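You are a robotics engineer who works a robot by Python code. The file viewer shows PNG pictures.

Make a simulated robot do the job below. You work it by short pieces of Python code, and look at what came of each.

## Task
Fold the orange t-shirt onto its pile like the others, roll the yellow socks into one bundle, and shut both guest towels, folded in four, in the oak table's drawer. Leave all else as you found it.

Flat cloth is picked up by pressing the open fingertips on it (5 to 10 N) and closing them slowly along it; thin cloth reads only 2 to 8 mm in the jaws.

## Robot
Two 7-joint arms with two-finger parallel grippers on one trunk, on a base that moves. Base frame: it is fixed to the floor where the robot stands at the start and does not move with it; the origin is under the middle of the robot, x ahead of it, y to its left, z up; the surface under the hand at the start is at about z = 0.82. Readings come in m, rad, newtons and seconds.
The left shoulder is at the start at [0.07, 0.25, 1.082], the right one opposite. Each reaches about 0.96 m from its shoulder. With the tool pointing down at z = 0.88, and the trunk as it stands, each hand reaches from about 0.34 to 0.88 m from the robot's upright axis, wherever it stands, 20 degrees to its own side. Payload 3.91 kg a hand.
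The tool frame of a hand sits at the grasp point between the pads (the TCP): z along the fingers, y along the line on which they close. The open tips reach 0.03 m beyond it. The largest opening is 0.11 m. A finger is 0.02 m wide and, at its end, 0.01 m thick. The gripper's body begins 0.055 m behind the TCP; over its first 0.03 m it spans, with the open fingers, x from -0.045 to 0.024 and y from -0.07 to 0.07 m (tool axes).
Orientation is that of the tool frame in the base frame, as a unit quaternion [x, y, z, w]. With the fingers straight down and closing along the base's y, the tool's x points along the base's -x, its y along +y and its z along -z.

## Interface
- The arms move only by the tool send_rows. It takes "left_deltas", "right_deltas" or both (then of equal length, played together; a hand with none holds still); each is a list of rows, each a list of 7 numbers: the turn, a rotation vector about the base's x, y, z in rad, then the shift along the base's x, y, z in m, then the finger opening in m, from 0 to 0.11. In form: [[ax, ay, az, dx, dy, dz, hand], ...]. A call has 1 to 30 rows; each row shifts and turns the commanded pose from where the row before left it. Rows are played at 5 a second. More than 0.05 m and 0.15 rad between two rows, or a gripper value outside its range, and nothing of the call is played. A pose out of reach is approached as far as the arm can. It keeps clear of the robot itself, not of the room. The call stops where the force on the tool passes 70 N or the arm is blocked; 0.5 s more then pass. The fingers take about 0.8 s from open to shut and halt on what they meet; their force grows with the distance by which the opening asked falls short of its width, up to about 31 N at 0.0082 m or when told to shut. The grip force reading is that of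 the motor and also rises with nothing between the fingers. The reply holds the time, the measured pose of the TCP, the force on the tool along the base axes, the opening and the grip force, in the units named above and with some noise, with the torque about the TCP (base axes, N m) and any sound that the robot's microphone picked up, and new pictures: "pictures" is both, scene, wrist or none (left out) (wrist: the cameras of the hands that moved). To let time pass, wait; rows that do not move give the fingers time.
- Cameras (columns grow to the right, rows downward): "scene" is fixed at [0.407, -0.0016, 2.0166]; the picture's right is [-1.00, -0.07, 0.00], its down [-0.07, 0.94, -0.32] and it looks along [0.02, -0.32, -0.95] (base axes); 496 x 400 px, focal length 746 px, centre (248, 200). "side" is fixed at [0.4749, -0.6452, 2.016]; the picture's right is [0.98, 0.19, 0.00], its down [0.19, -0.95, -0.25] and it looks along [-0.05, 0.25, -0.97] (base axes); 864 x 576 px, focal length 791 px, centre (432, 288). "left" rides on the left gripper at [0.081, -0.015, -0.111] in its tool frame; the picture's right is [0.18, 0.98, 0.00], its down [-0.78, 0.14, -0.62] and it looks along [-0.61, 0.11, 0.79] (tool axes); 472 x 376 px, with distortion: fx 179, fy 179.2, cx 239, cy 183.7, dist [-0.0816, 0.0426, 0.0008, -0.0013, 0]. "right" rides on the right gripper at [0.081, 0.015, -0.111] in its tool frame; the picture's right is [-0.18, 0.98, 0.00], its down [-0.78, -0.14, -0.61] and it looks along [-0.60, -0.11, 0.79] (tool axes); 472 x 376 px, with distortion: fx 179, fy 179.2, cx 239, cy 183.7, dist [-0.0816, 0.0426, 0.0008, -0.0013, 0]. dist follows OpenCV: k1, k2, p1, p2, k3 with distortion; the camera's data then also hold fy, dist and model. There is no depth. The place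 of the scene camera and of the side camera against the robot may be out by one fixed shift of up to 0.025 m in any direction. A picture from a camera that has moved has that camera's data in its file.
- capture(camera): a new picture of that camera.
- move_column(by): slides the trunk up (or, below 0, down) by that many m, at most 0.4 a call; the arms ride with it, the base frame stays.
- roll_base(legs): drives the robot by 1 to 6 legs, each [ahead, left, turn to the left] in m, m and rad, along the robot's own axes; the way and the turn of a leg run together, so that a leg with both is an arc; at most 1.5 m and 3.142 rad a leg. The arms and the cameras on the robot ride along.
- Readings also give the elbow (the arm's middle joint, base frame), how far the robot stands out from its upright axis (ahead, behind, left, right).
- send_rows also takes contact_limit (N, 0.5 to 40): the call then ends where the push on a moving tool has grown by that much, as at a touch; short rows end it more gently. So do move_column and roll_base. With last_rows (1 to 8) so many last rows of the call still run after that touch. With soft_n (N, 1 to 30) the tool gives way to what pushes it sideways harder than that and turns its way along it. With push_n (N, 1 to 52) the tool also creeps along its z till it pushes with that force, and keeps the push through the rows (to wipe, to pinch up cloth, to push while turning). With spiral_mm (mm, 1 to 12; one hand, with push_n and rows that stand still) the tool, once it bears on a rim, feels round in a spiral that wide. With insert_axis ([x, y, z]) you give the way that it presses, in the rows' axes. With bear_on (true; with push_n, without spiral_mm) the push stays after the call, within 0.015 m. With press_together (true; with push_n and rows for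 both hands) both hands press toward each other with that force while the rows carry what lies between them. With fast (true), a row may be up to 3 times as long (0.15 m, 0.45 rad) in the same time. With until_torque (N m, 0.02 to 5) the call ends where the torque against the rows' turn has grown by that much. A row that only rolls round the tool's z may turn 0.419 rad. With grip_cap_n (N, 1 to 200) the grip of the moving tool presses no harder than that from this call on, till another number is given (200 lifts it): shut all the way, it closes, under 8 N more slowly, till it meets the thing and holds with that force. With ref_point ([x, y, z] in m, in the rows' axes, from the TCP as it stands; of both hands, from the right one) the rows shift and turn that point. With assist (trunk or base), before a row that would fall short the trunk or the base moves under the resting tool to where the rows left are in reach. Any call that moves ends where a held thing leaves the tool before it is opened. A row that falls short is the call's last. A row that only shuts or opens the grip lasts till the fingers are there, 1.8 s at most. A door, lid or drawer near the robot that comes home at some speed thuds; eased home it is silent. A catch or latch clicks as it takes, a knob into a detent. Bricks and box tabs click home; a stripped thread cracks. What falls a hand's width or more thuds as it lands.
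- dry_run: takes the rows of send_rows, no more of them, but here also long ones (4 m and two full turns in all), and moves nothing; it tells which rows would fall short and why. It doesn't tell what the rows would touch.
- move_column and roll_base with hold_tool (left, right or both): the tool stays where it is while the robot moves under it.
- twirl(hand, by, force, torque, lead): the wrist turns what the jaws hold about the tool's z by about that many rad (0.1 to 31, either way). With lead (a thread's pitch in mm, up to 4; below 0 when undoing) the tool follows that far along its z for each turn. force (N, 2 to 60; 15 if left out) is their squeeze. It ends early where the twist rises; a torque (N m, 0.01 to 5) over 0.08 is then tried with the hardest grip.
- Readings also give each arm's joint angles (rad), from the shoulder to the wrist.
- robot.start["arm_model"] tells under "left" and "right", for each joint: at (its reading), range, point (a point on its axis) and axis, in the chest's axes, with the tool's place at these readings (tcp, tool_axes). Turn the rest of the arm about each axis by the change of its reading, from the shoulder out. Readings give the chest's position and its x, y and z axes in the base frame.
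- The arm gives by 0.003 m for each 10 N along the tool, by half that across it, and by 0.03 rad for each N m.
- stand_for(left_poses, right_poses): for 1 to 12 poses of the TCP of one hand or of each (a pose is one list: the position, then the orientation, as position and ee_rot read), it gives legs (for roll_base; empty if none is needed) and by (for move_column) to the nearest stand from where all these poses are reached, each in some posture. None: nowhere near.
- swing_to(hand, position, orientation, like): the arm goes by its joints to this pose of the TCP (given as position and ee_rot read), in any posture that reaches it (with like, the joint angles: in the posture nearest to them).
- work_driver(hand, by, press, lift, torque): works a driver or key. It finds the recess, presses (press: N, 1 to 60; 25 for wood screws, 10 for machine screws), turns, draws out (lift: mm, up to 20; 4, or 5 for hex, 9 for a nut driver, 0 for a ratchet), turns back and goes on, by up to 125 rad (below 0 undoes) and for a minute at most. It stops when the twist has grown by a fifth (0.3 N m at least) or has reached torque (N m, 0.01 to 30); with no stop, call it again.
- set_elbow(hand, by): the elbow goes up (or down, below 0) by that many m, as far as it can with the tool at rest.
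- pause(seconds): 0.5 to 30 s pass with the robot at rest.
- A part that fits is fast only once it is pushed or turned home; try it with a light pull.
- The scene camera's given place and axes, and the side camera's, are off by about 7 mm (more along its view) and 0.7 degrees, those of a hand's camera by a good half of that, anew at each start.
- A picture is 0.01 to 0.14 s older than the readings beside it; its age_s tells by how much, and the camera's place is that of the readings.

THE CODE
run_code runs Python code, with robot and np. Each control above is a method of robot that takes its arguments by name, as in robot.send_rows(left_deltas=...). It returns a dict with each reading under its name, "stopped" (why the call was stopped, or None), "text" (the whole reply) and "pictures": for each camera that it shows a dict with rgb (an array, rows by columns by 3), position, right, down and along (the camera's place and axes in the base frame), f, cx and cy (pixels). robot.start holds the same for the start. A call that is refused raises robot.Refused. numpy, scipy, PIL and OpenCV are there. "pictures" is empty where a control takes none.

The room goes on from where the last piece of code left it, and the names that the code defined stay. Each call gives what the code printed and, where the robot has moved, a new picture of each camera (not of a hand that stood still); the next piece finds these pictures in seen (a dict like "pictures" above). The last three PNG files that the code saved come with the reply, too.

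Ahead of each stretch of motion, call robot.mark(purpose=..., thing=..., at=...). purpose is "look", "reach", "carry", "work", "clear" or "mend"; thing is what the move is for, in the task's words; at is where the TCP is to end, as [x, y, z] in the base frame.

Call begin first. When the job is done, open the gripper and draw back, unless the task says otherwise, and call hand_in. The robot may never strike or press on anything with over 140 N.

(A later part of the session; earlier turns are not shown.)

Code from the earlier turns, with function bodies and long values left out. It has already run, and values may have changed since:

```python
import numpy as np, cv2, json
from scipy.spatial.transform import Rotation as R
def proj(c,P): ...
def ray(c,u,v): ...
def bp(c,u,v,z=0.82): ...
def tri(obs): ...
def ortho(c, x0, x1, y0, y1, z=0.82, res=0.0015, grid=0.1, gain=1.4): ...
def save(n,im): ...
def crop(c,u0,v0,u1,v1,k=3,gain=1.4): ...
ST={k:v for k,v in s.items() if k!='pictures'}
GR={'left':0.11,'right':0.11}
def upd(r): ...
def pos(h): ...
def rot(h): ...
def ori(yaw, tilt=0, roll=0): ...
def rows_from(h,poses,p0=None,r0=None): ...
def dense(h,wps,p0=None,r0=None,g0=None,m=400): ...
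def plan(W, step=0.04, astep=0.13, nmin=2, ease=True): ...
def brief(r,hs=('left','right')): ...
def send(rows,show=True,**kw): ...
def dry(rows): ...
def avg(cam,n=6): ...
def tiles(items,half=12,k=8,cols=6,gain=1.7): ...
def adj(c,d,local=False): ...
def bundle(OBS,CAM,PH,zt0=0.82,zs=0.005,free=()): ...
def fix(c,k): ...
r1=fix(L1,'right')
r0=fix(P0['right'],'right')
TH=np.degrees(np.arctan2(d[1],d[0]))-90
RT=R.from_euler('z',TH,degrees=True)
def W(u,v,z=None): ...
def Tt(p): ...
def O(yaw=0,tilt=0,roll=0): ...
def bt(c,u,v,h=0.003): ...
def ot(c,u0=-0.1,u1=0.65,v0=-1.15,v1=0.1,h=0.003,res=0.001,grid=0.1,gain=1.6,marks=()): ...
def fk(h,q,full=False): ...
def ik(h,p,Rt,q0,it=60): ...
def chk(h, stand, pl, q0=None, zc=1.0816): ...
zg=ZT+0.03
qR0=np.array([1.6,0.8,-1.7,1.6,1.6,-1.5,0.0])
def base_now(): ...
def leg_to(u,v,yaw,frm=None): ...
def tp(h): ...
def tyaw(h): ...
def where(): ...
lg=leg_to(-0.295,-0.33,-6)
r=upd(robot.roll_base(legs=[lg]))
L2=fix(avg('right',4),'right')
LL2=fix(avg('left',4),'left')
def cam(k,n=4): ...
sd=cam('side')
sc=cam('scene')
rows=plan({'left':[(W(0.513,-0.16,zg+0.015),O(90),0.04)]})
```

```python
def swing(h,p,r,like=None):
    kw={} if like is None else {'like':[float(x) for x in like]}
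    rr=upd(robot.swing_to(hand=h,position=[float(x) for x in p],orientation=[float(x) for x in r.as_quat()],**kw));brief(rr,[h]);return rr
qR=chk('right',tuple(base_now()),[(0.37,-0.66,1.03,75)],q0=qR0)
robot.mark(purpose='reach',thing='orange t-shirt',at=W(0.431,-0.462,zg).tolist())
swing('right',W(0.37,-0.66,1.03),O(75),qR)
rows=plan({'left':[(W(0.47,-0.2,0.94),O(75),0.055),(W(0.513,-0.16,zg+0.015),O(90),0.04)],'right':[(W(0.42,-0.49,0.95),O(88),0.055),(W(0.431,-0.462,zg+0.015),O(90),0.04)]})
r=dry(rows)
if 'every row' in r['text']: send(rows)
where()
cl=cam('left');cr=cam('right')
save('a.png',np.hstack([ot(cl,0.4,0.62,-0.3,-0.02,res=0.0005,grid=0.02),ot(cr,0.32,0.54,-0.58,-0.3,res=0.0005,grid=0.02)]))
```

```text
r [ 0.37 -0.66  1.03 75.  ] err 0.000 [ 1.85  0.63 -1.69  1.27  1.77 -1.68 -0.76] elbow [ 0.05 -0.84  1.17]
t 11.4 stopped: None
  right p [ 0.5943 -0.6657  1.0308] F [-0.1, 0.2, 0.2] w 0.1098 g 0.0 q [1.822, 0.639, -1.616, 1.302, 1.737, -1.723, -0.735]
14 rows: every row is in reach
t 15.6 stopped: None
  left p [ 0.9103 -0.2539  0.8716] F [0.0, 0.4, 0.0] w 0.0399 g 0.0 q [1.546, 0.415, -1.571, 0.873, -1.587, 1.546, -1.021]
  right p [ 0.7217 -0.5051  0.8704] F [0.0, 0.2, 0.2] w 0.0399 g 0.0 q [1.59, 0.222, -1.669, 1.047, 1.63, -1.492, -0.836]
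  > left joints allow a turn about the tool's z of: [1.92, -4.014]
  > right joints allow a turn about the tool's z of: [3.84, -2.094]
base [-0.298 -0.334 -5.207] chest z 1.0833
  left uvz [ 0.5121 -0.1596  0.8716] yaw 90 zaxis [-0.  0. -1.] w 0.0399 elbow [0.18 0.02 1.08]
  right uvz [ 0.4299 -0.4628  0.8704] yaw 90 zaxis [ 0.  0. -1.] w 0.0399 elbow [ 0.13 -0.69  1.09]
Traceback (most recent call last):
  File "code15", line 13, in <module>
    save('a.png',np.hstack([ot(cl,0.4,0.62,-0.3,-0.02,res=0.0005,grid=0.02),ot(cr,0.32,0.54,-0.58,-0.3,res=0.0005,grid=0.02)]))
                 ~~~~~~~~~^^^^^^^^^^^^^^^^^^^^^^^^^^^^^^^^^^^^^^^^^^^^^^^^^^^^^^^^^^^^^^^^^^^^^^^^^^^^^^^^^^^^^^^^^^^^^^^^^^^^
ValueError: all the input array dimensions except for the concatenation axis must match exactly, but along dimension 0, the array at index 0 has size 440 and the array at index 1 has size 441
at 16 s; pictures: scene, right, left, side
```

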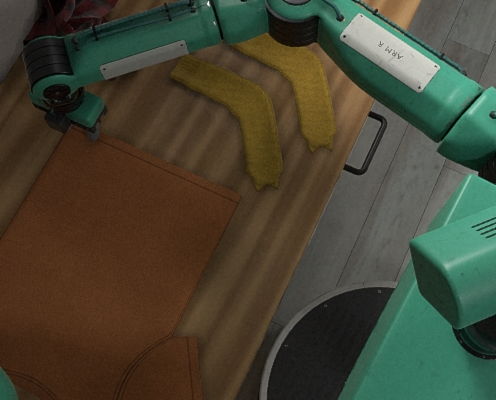

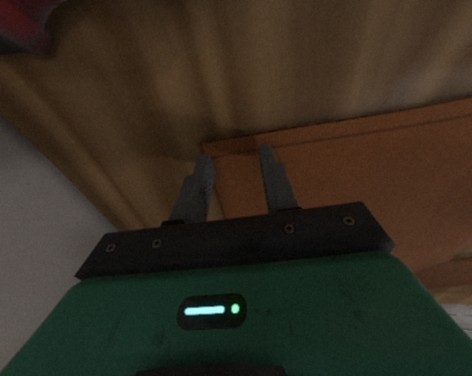

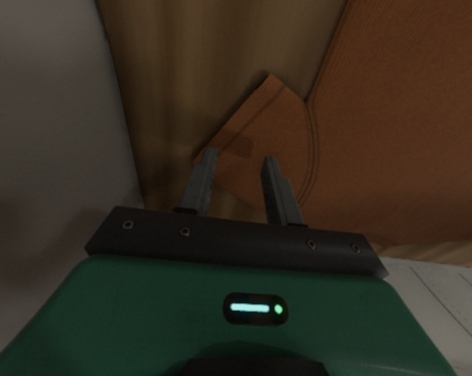

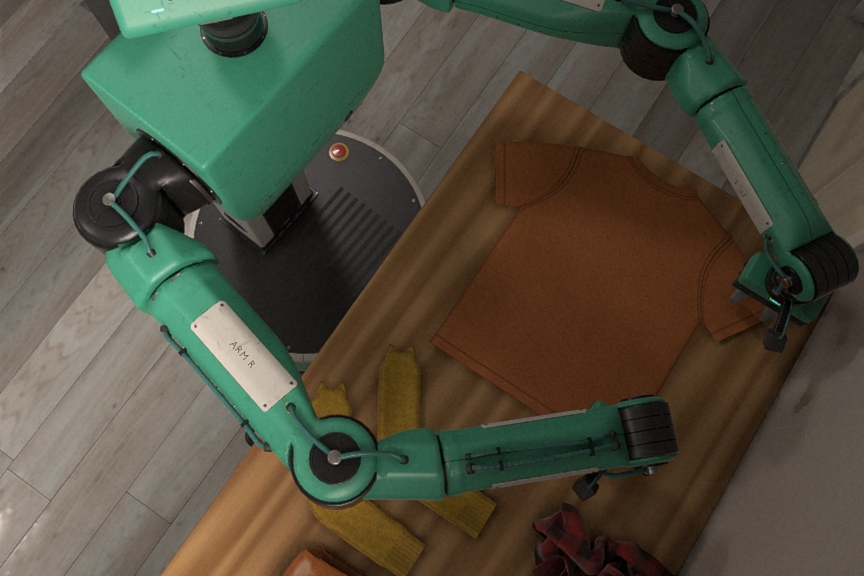

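```python
def hst(L):
    H=max(x.shape[0] for x in L);return np.hstack([np.pad(x,((0,H-x.shape[0]),(0,4),(0,0))) for x in L])
def feet(h,w=None):
    w=ST[h+'_width'] if w is None else w;out=[]
    for sg in(1,-1):
        out.append([Tt(pos(h)+rot(h).apply([x,sg*(w/2+y),0.03])) for x,y in[(-.01,0),(.01,0),(.01,.01),(-.01,.01)]])
    return np.array(out)
def local(h,c=None,half=0.11,hh=0.003,res=0.0005,gain=2.2,grid=0.02):
    c=cam(h) if c is None else c;t=tp(h);u0,u1,v0,v1=t[0]-half,t[0]+half,t[1]-half,t[1]+half
    im=ot(c,u0,u1,v0,v1,h=hh,res=res,grid=grid,gain=gain)
    for f in feet(h): cv2.polylines(im,[np.int32([[(v1-p[1])/res,(u1-p[0])/res] for p in f])],True,(0,255,0),1)
    return im
save('a.png',hst([local('left',cl),local('right',cr)]))
def tipview(h,c=None,k=4,gain=2.0):
    c=cam(h) if c is None else c
    im=crop(c,150,80,330,230,k=k,gain=gain)
    return im
ims=[]
for h,c in(('left',cl),('right',cr)):
    im=tipview(h,c,3)
    for f in feet(h):
        uv=(proj(c,[W(*p) for p in f])-[150,80]+0.5)*3-0.5
        cv2.polylines(im,[np.int32(uv)],True,(0,255,0),1)
    ims.append(im)
save('b.png',hst(ims))
```

```text
at 16 s; pictures: a.png, b.png
```

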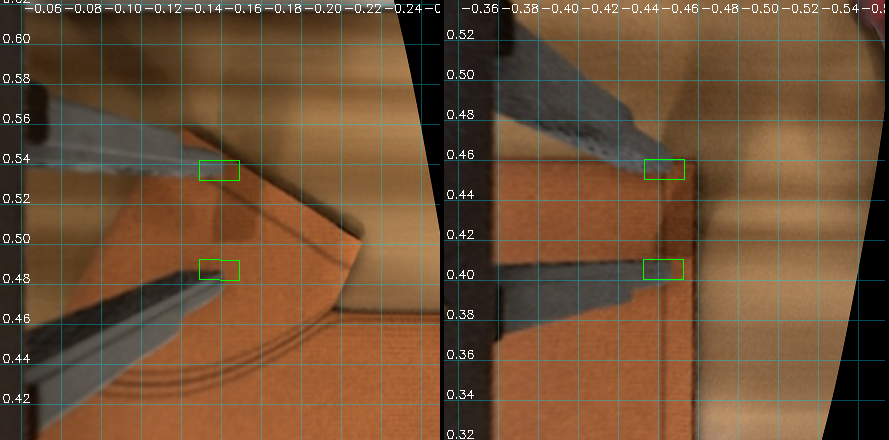

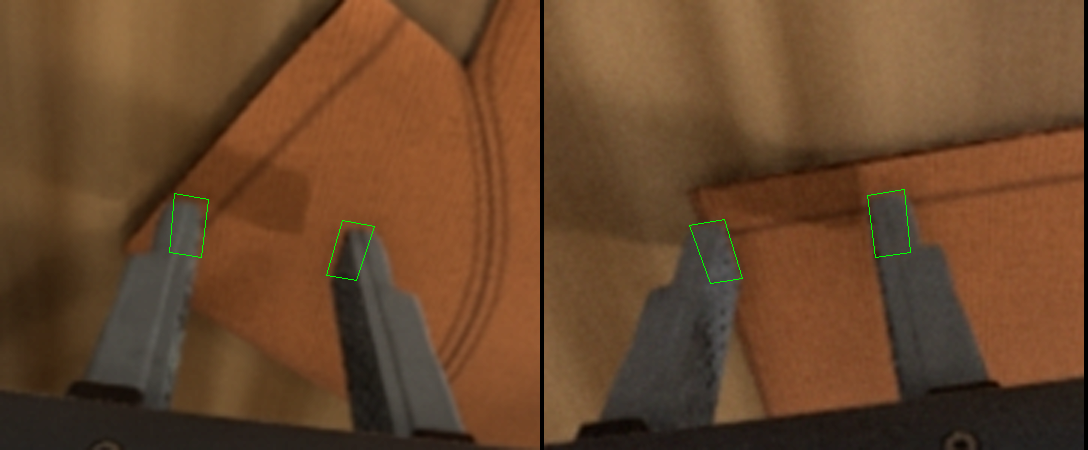

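```python
def still(hs,n,g=None): return {h:[[0,0,0,0,0,0,GR[h] if g is None else g]]*n for h in hs}
r=send(still(['left','right'],6),push_n=7);where()
```

```text
t 17.3 stopped: None
  left p [ 0.9099 -0.2533  0.8546] F [-0.2, 0.3, 0.5] w 0.0399 g 0.1 q [1.522, 0.412, -1.574, 0.866, -1.593, 1.522, -1.025]
  right p [ 0.7215 -0.5051  0.8579] F [0.9, 0.4, 8.0] w 0.0395 g 0.1 q [1.571, 0.22, -1.67, 1.042, 1.616, -1.477, -0.838]
  > left joints allow a turn about the tool's z of: [1.92, -4.014]
  > right joints allow a turn about the tool's z of: [3.84, -2.094]
base [-0.298 -0.334 -5.207] chest z 1.0835
  left uvz [ 0.5115 -0.1592  0.8546] yaw 90 zaxis [ 0.  0. -1.] w 0.0399 elbow [0.18 0.02 1.07]
  right uvz [ 0.4297 -0.4628  0.8579] yaw 90 zaxis [ 0.  0. -1.] w 0.0395 elbow [ 0.14 -0.69  1.08]
at 18 s; pictures: scene, right, left, side
```

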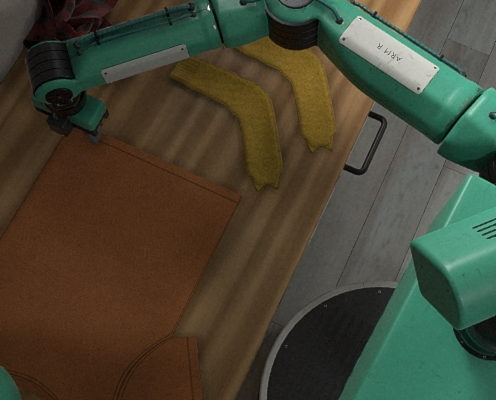

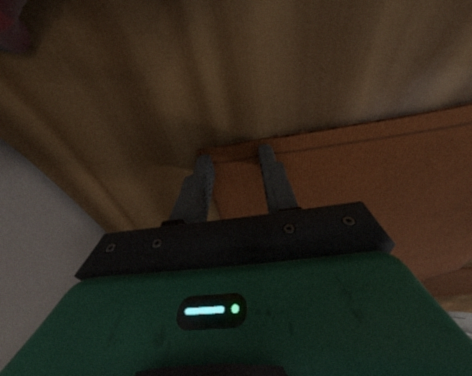

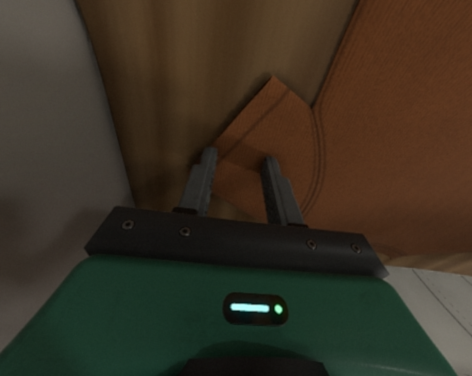

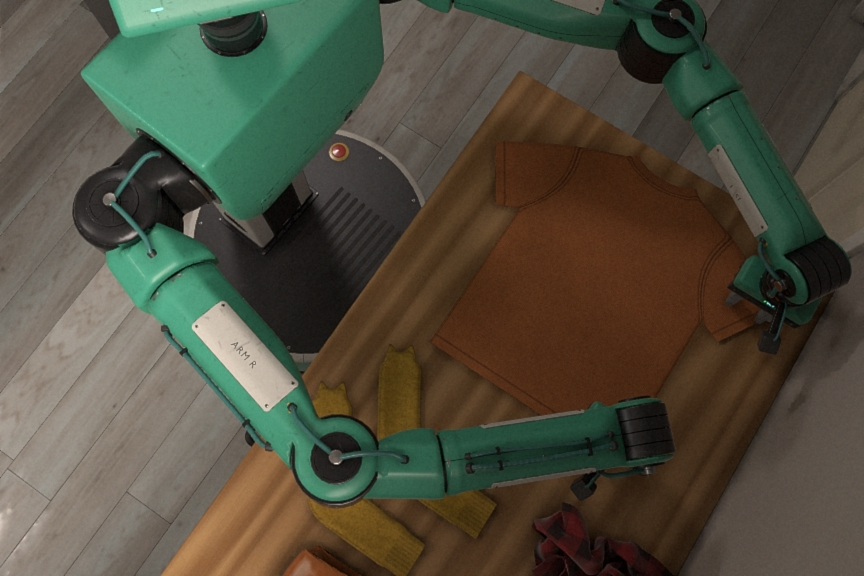

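```python
r=send(still(['left','right'],3),push_n=7)
def pinch_rows(h,w0,dirv,n=5,frac=0.5,extra=2):
    # close from w0 to 0; the TCP moves by frac*w0 along dirv (table axes) so that the inner finger stays
    d=RT.apply(np.r_[dirv,0][:3])*frac*(w0-0.004)/n
    return [[0,0,0,*map(float,d),float(max(0,w0*(1-(i+1)/n)))] for i in range(n)]+[[0,0,0,0,0,0,0.0]]*extra
if min(r['left_contact_force'][2],r['right_contact_force'][2])>4:
    robot.mark(purpose='work',thing='orange t-shirt',at=W(0.495,-0.16,zg).tolist())
    r=send({h:pinch_rows(h,0.04,[-1,0]) for h in('left','right')},push_n=7);where()
    save('a.png',hst([tipview('left'),tipview('right')]))
```

```text
t 21.1 stopped: None
  left p [ 0.9096 -0.2535  0.8531] F [-0.9, 1.0, 6.1] w 0.0399 g 0.2 q [1.52, 0.412, -1.574, 0.866, -1.595, 1.517, -1.025]
  right p [ 0.7215 -0.5051  0.8579] F [0.2, 0.1, 8.0] w 0.0399 g 0.0 q [1.569, 0.218, -1.67, 1.037, 1.616, -1.478, -0.841]
  > left joints allow a turn about the tool's z of: [1.92, -4.014]
  > right joints allow a turn about the tool's z of: [3.84, -2.094]
t 22.7 stopped: None
  left p [ 0.8935 -0.2479  0.8532] F [1.3, -1.2, 7.8] w 0.0034 g 27.0 q [1.52, 0.464, -1.576, 0.981, -1.6, 1.517, -0.962]
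  right p [ 0.7062 -0.4986  0.8582] F [1.7, 0.4, 5.6] w 0.0038 g 24.7 q [1.573, 0.253, -1.669, 1.126, 1.606, -1.482, -0.785]
  > left joints allow a turn about the tool's z of: [1.92, -3.84]
  > right joints allow a turn about the tool's z of: [3.84, -2.094]
base [-0.298 -0.334 -5.207] chest z 1.0836
  left uvz [ 0.4943 -0.1602  0.8532] yaw 90 zaxis [ 0.01  0.   -1.  ] w 0.0034 elbow [0.17 0.04 1.06]
  right uvz [ 0.4131 -0.4625  0.8582] yaw 90 zaxis [ 0. -0. -1.] w 0.0038 elbow [ 0.13 -0.71  1.08]
at 23 s; pictures: scene, right, left, side, a.png
```

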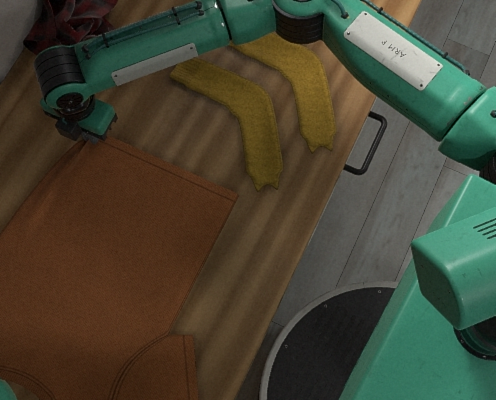

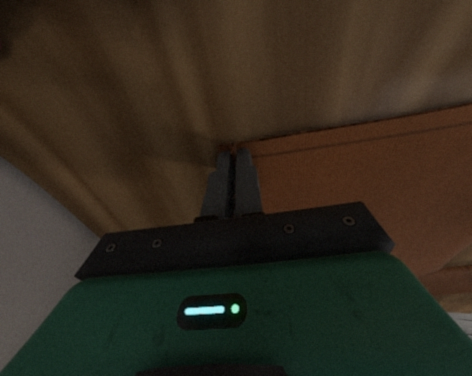

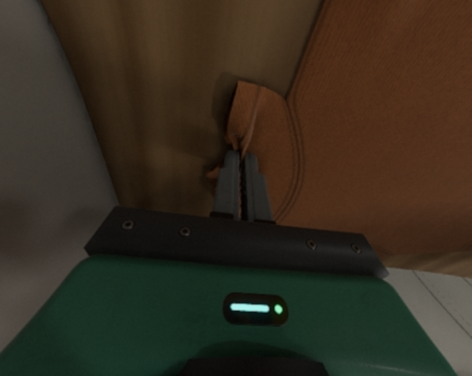

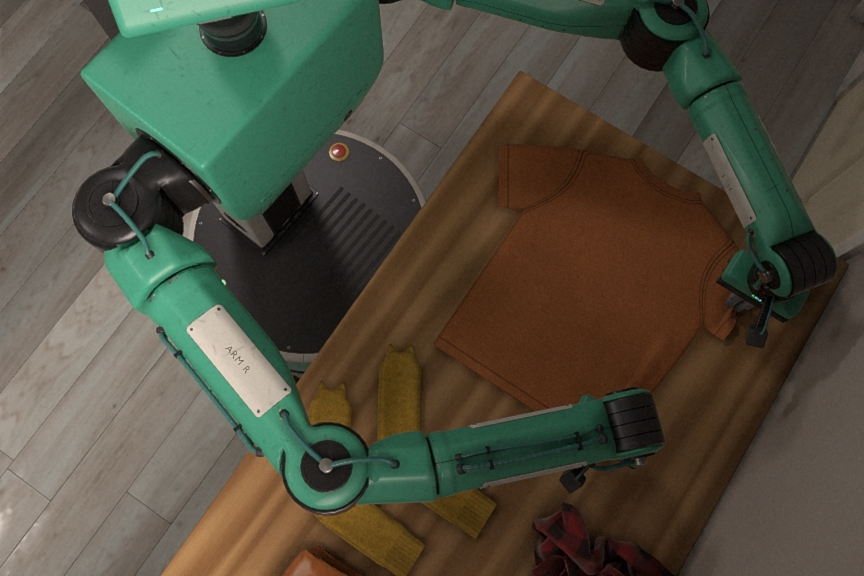

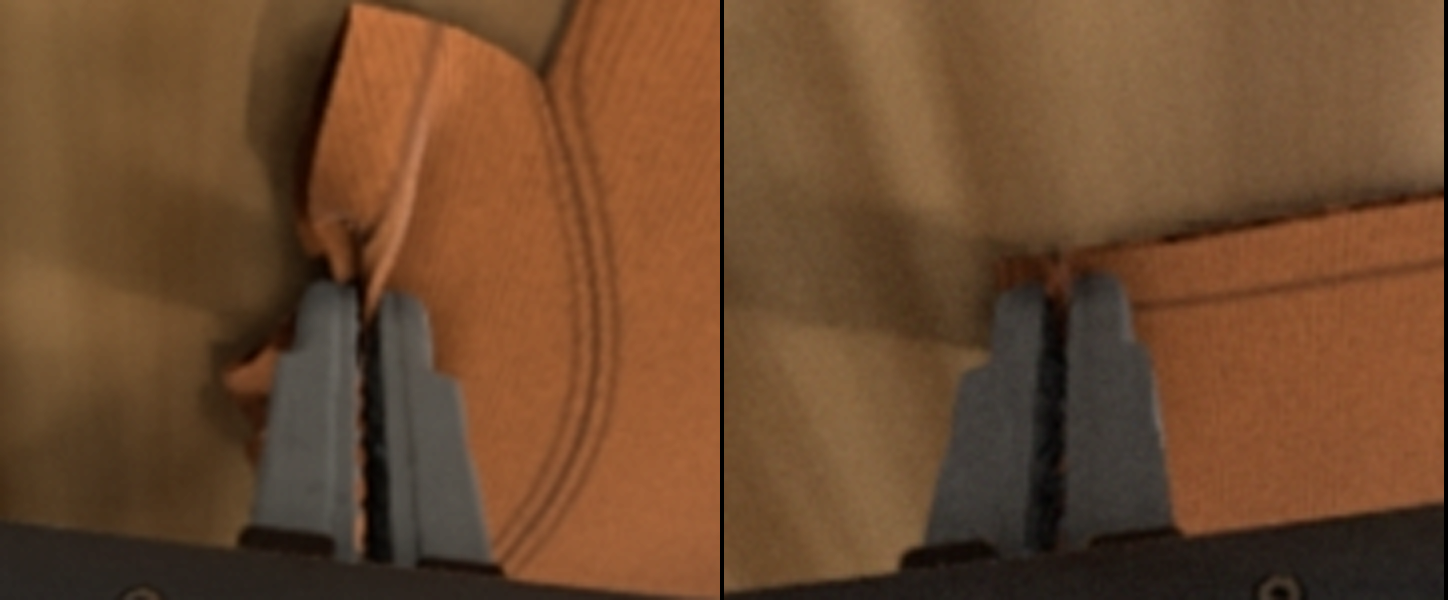

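```python
sd=cam('side');sc=cam('scene')
save('a.png',hst([ot(sd,0,0.62,-0.55,0.02,grid=0.05),ot(sc,0,0.62,-0.55,0.02,grid=0.05)]))
```

```text
at 23 s; pictures: a.png
```

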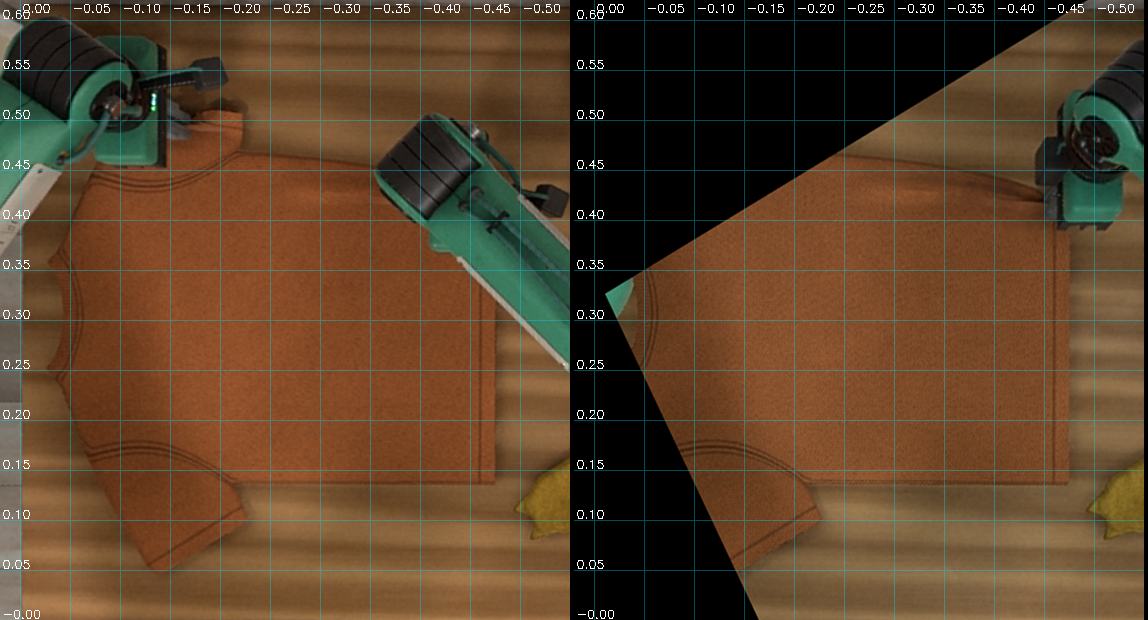

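```python
ZH={'left':0.823,'right':0.828}
def tw(h,u,v,ht,yaw=0,tilt=0,roll=0,g=None):
    r=O(yaw,tilt,roll);return (W(u,v,ZH[h]+ht)-r.apply([0,0,0.03]),r,g)
def tip(h):
    t=Tt(pos(h)+rot(h).apply([0,0,0.03]));t[2]-=ZH[h];return t
def go(Wp,purpose=None,thing=None,check=True,step=0.04,astep=0.13,nmin=2,show=True,**kw):
    rows=plan(Wp,step=step,astep=astep,nmin=nmin)
    if check:
        d=robot.dry_run(**{h+'_deltas':v[:30] for h,v in rows.items()})
        if 'every row' not in d['text']:
            print('DRY:',d['text']);raise RuntimeError('not in reach')
    if purpose: robot.mark(purpose=purpose,thing=thing,at=[float(x) for x in list(Wp.values())[0][-1][0]])
    return send(rows,show=show,**kw)
L=[(0.487,0.025,0),(0.455,0.065,-8),(0.39,0.088,-22),(0.33,0.062,-37),(0.293,0.018,-45)]
Rr=[(0.410,0.012,0),(0.403,0.024,-8),(0.392,0.03,-22),(0.381,0.026,-37),(0.374,0.017,-45)]
r=go({'left':[tw('left',u,-0.16,h,90,0,ro) for u,h,ro in L],'right':[tw('right',u,-0.463,h,90,0,ro) for u,h,ro in Rr]},'work','orange t-shirt',step=0.025,astep=0.09)
where();print(tip('left'),tip('right'))
sd=cam('side');sc=cam('scene')
save('a.png',hst([ot(sd,0,0.62,-0.55,0.02,grid=0.05),ot(sc,0,0.62,-0.55,0.02,grid=0.05)]))
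save('b.png',hst([tipview('left'),tipview('right')]))
```

```text
t 25.9 stopped: None
  left p [ 0.6868 -0.165   0.8584] F [-0.5, -0.3, -0.5] w 0.003 g 26.5 q [1.454, 0.96, -1.719, 2.288, -2.578, 1.377, 0.009]
  right p [ 0.6492 -0.4764  0.8629] F [0.3, -0.1, 0.1] w 0.0034 g 24.5 q [1.588, 0.517, -1.812, 1.874, 0.702, -1.194, -0.054]
  > left joints allow a turn about the tool's z of: [3.491, -3.665]
  > right joints allow a turn about the tool's z of: [4.363, -3.491]
base [-0.298 -0.334 -5.207] chest z 1.082
  left uvz [ 0.2716 -0.1597  0.8584] yaw 90 zaxis [ 0.7  -0.01 -0.71] w 0.003 elbow [0.07 0.2  1.05]
  right uvz [ 0.3519 -0.4629  0.8629] yaw 90 zaxis [ 0.71  0.   -0.71] w 0.0034 elbow [ 0.09 -0.8   1.08]
[ 0.29268119 -0.1599157   0.01409081] [ 0.37309898 -0.46278257  0.01368965]
at 26 s; pictures: scene, right, left, side, a.png, b.png
```

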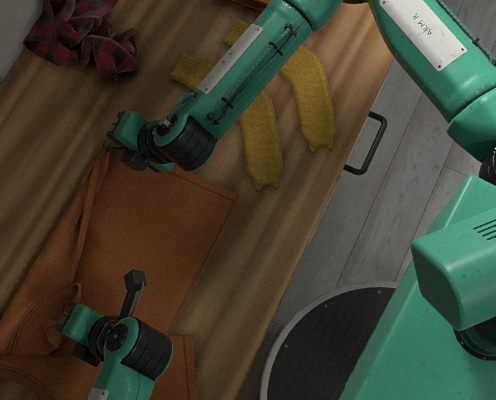

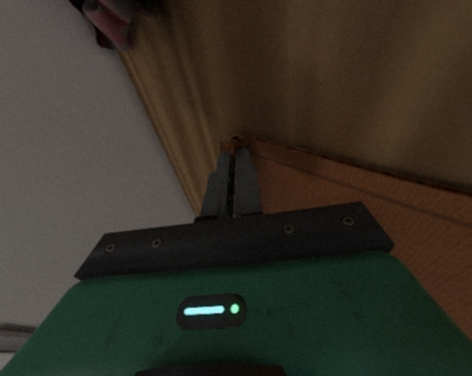

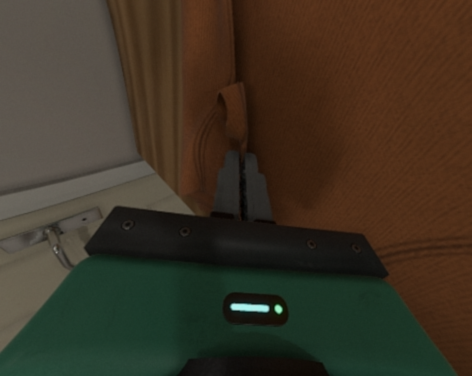

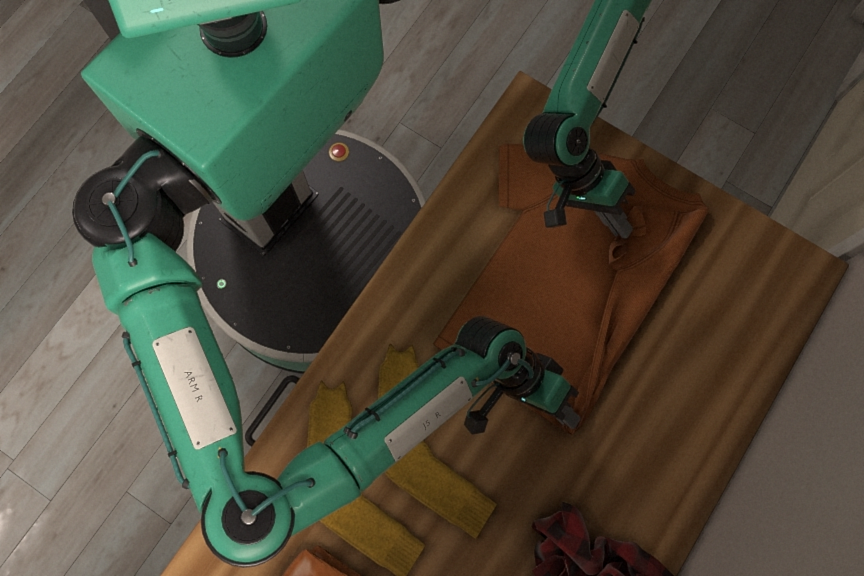

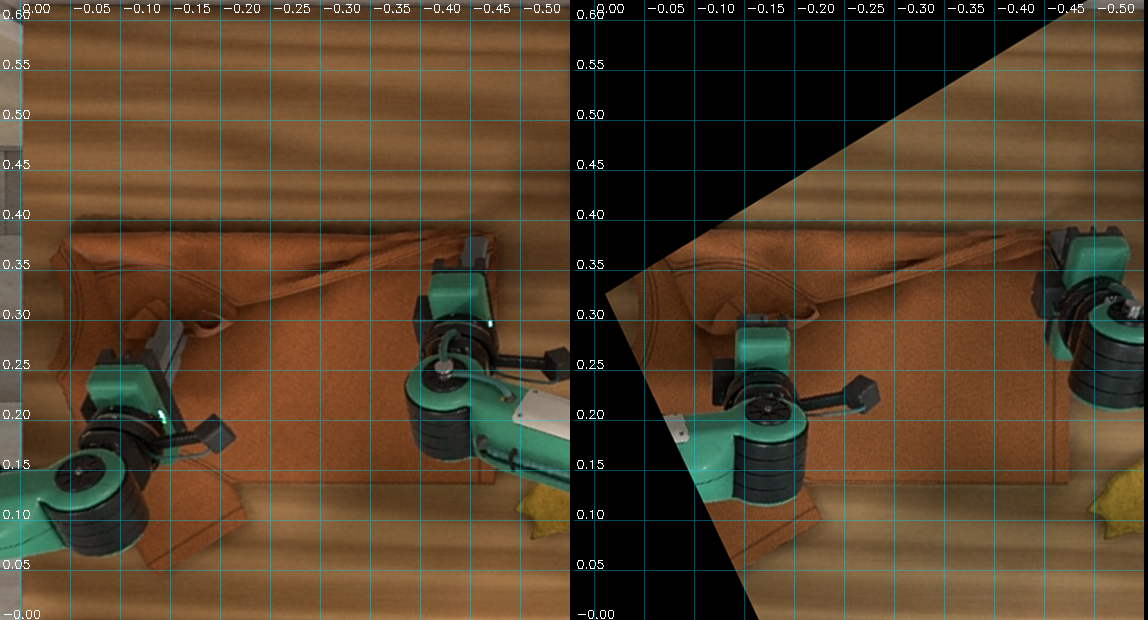

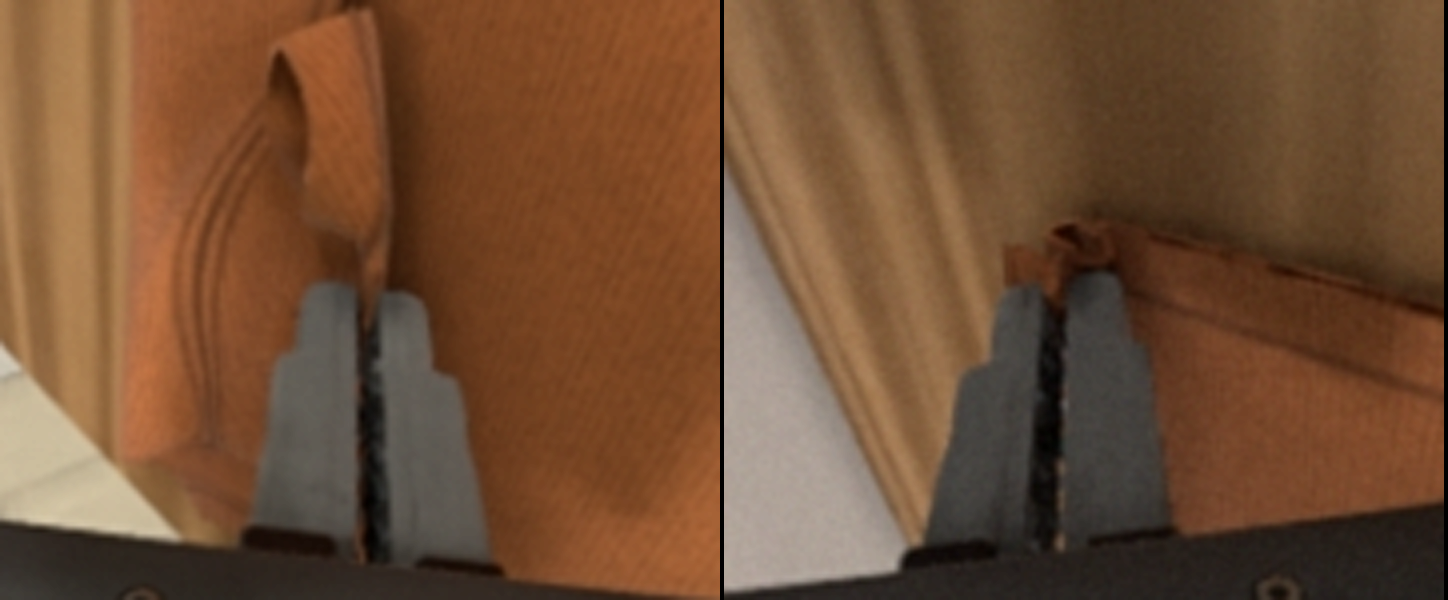

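```python
def rel(h,du,dv,dz,g,r=None): return (pos(h)+RT.apply([du,dv,dz]),rot(h) if r is None else r,g)
r=send({h:[[0,0,0,*map(float,RT.apply([0.004,0,0.005])),0.016]] for h in('left','right')},show=False)
r=go({h:[rel(h,-0.012,0,0.006,0.026),rel(h,-0.06,0,0.025,0.03)] for h in('left','right')},'clear','orange t-shirt',step=0.02)
def view(u0=0,u1=0.62,v0=-0.55,v1=0.02,grid=0.05,res=0.001,h=0.003,gain=1.6,name='a.png'):
    global sd,sc
    sd=cam('side');sc=cam('scene')
    save(name,hst([ot(sd,u0,u1,v0,v1,grid=grid,res=res,h=h,gain=gain),ot(sc,u0,u1,v0,v1,grid=grid,res=res,h=h,gain=gain)]))
view()
save('b.png',hst([tipview('left'),tipview('right')]))
```

```text
t 28.7 stopped: None
  left p [ 0.6351 -0.1441  0.8885] F [-0.1, 0.2, -0.3] w 0.03 g 0.0 q [1.475, 0.99, -1.677, 2.459, -2.534, 1.515, 0.063]
  right p [ 0.5966 -0.4566  0.8932] F [0.2, -0.3, -0.2] w 0.0296 g 0.0 q [1.639, 0.569, -1.794, 2.063, 0.726, -1.309, 0.009]
  > left joints allow a turn about the tool's z of: [3.491, -3.665]
  > right joints allow a turn about the tool's z of: [4.363, -3.665]
at 29 s; pictures: scene, right, left, side, a.png, b.png
```

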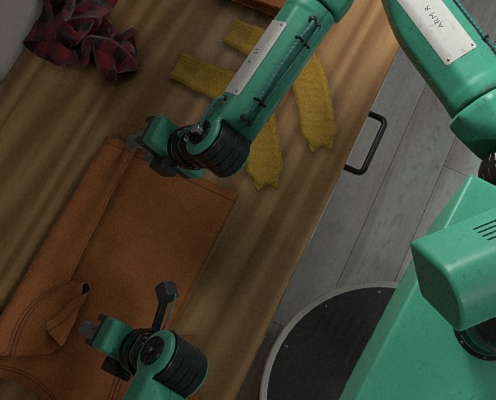

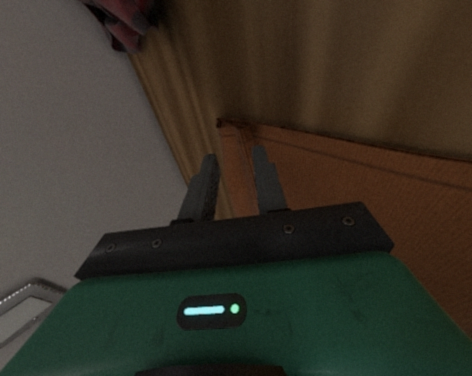

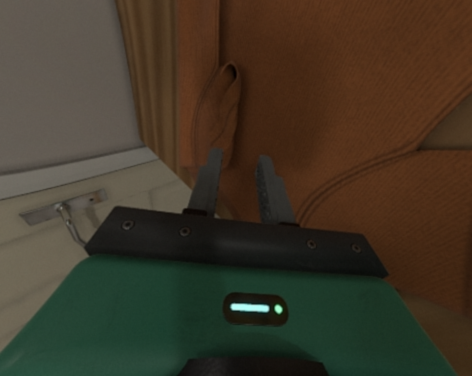

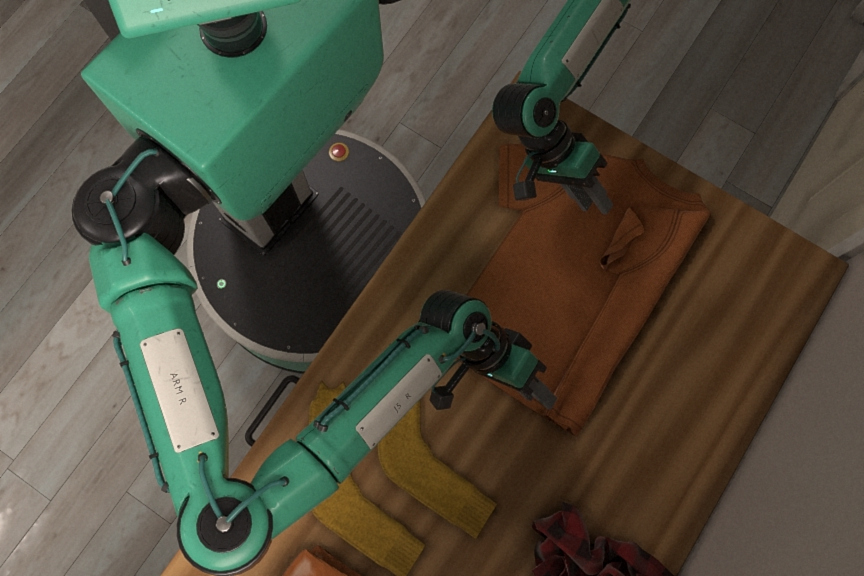

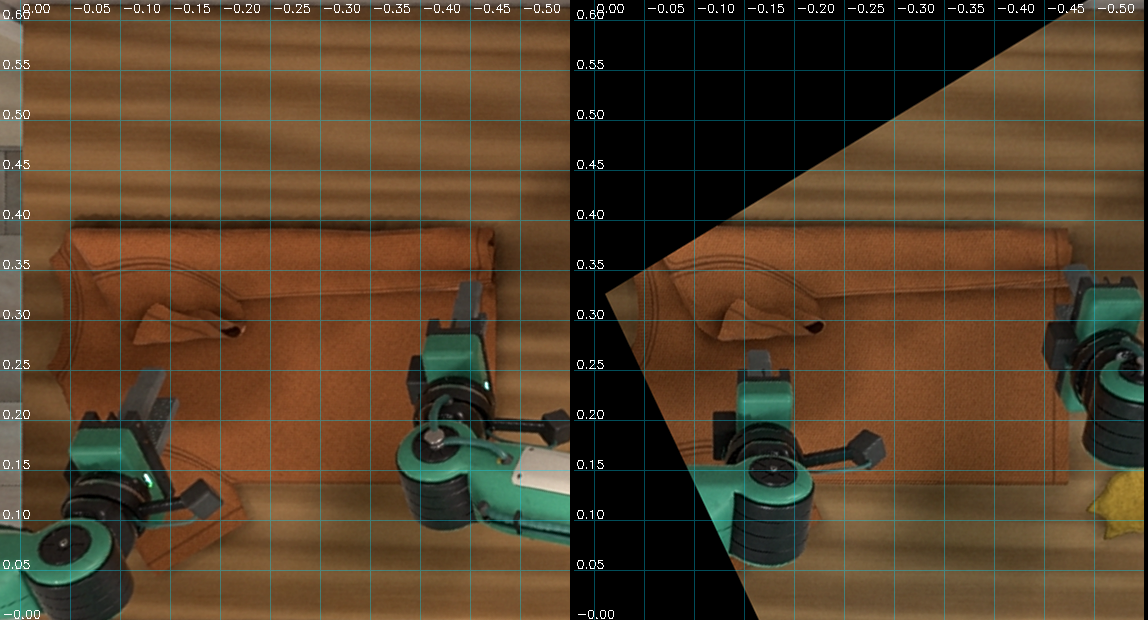

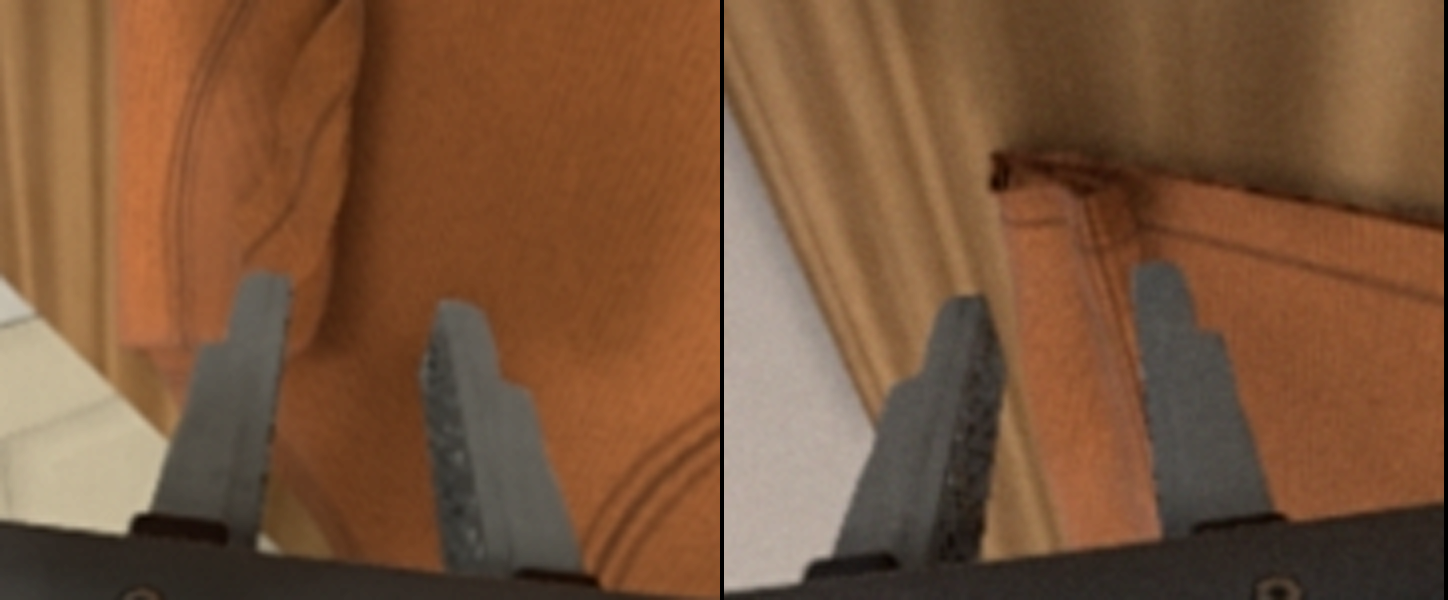

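```python
r=go({'left':[tw('left',0.15,-0.16,0.045,90,0,-15,0.036),tw('left',0.090,-0.16,0.008,90,0,0,0.036)],
      'right':[tw('right',0.22,-0.463,0.04,90,0,-15,0.036),tw('right',0.165,-0.464,0.008,90,0,0,0.036)]},'reach','orange t-shirt')
save('a.png',hst([local('left'),local('right')]))
where()
```

```text
t 30.8 stopped: None
  left p [ 0.518  -0.0985  0.8605] F [-0.1, -0.1, 0.2] w 0.0361 g 0.1 q [1.522, 0.988, -1.628, 2.45, -1.676, 1.531, -0.012]
  right p [ 0.4751 -0.4082  0.8659] F [0.1, 0.2, 0.1] w 0.0346 g 0.1 q [1.627, 0.578, -1.702, 2.059, 1.559, -1.461, -0.18]
  > left joints allow a turn about the tool's z of: [2.967, -2.967]
  > right joints allow a turn about the tool's z of: [3.142, -2.793]
base [-0.298 -0.334 -5.207] chest z 1.0821
  left uvz [ 0.0901 -0.1604  0.8605] yaw 90 zaxis [ 0.01  0.   -1.  ] w 0.0361 elbow [0.06 0.21 1.07]
  right uvz [ 0.1649 -0.464   0.8659] yaw 90 zaxis [ 0. -0. -1.] w 0.0346 elbow [ 0.07 -0.82  1.1 ]
at 31 s; pictures: scene, right, left, side, a.png
```

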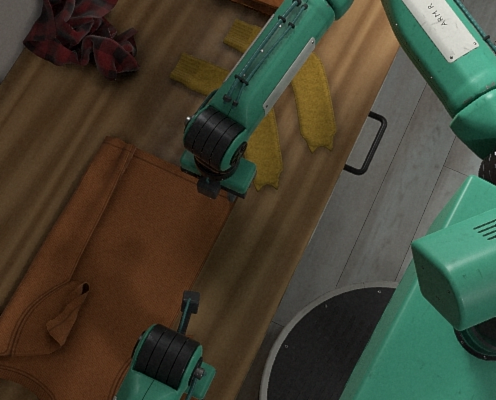

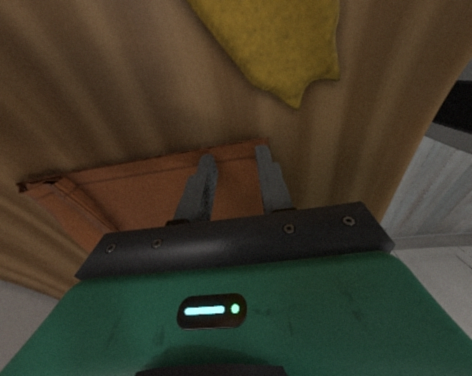

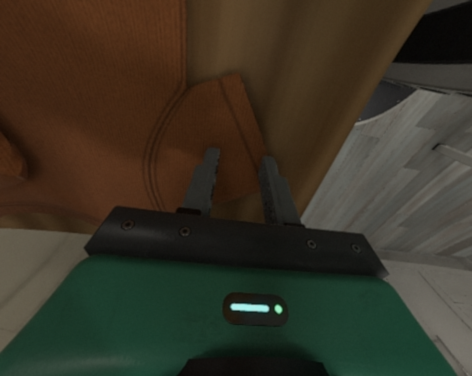

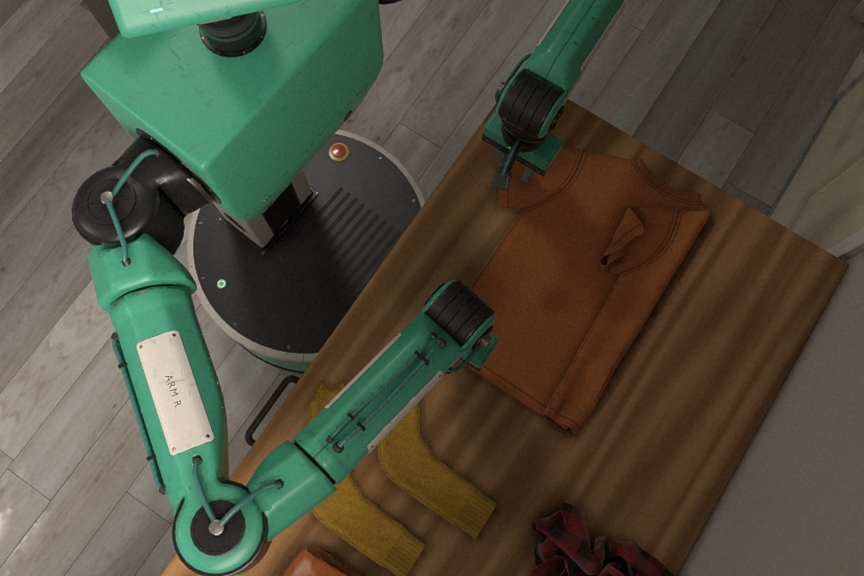

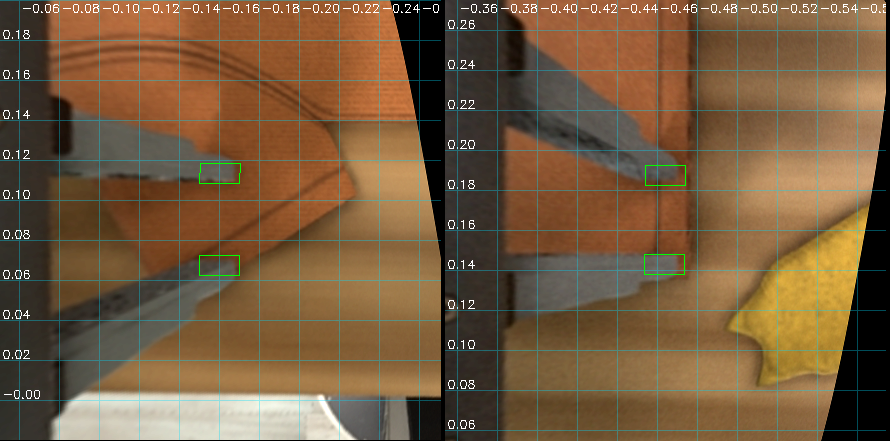

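```python
def press(hs,n=5,f=7):
    r=send(still(hs,n),push_n=f,show=False)
    for k in range(3):
        if min(np.dot(-np.array(r[h+'_contact_force']),rot(h).apply([0,0,1])) for h in hs)>0.6*f: break
        r=send(still(hs,3),push_n=f,show=False)
    print('press',[(h,tip(h).round(4),r[h+'_contact_force']) for h in hs],r['stopped']);return r
press(['left','right'])
robot.mark(purpose='work',thing='orange t-shirt',at=W(0.106,-0.16,zg).tolist())
r=send({h:pinch_rows(h,0.036,[1,0]) for h in('left','right')},push_n=7);print(tip('left'),tip('right'))
view();save('b.png',hst([tipview('left'),tipview('right')]))
```

```text
press [('left', array([ 0.09  , -0.1604, -0.0003]), [0.3, 0.1, 6.1]), ('right', array([ 0.1652, -0.4638, -0.0019]), [0.5, 0.3, 6.4])] None
t 33.7 stopped: None
  left p [ 0.5323 -0.1037  0.8527] F [-1.8, -0.3, 7.0] w 0.0034 g 30.2 q [1.501, 0.986, -1.63, 2.402, -1.684, 1.517, -0.063]
  right p [ 0.4894 -0.4137  0.8563] F [-2.2, 0.8, 7.0] w 0.0065 g 3.1 q [1.607, 0.564, -1.707, 2.009, 1.541, -1.454, -0.211]
  > left joints allow a turn about the tool's z of: [2.967, -2.967]
  > right joints allow a turn about the tool's z of: [3.142, -2.793]
[ 0.10536465 -0.16004368 -0.00029988] [ 0.18037383 -0.46392688 -0.00169946]
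at 34 s; pictures: scene, right, left, side, a.png, b.png
```

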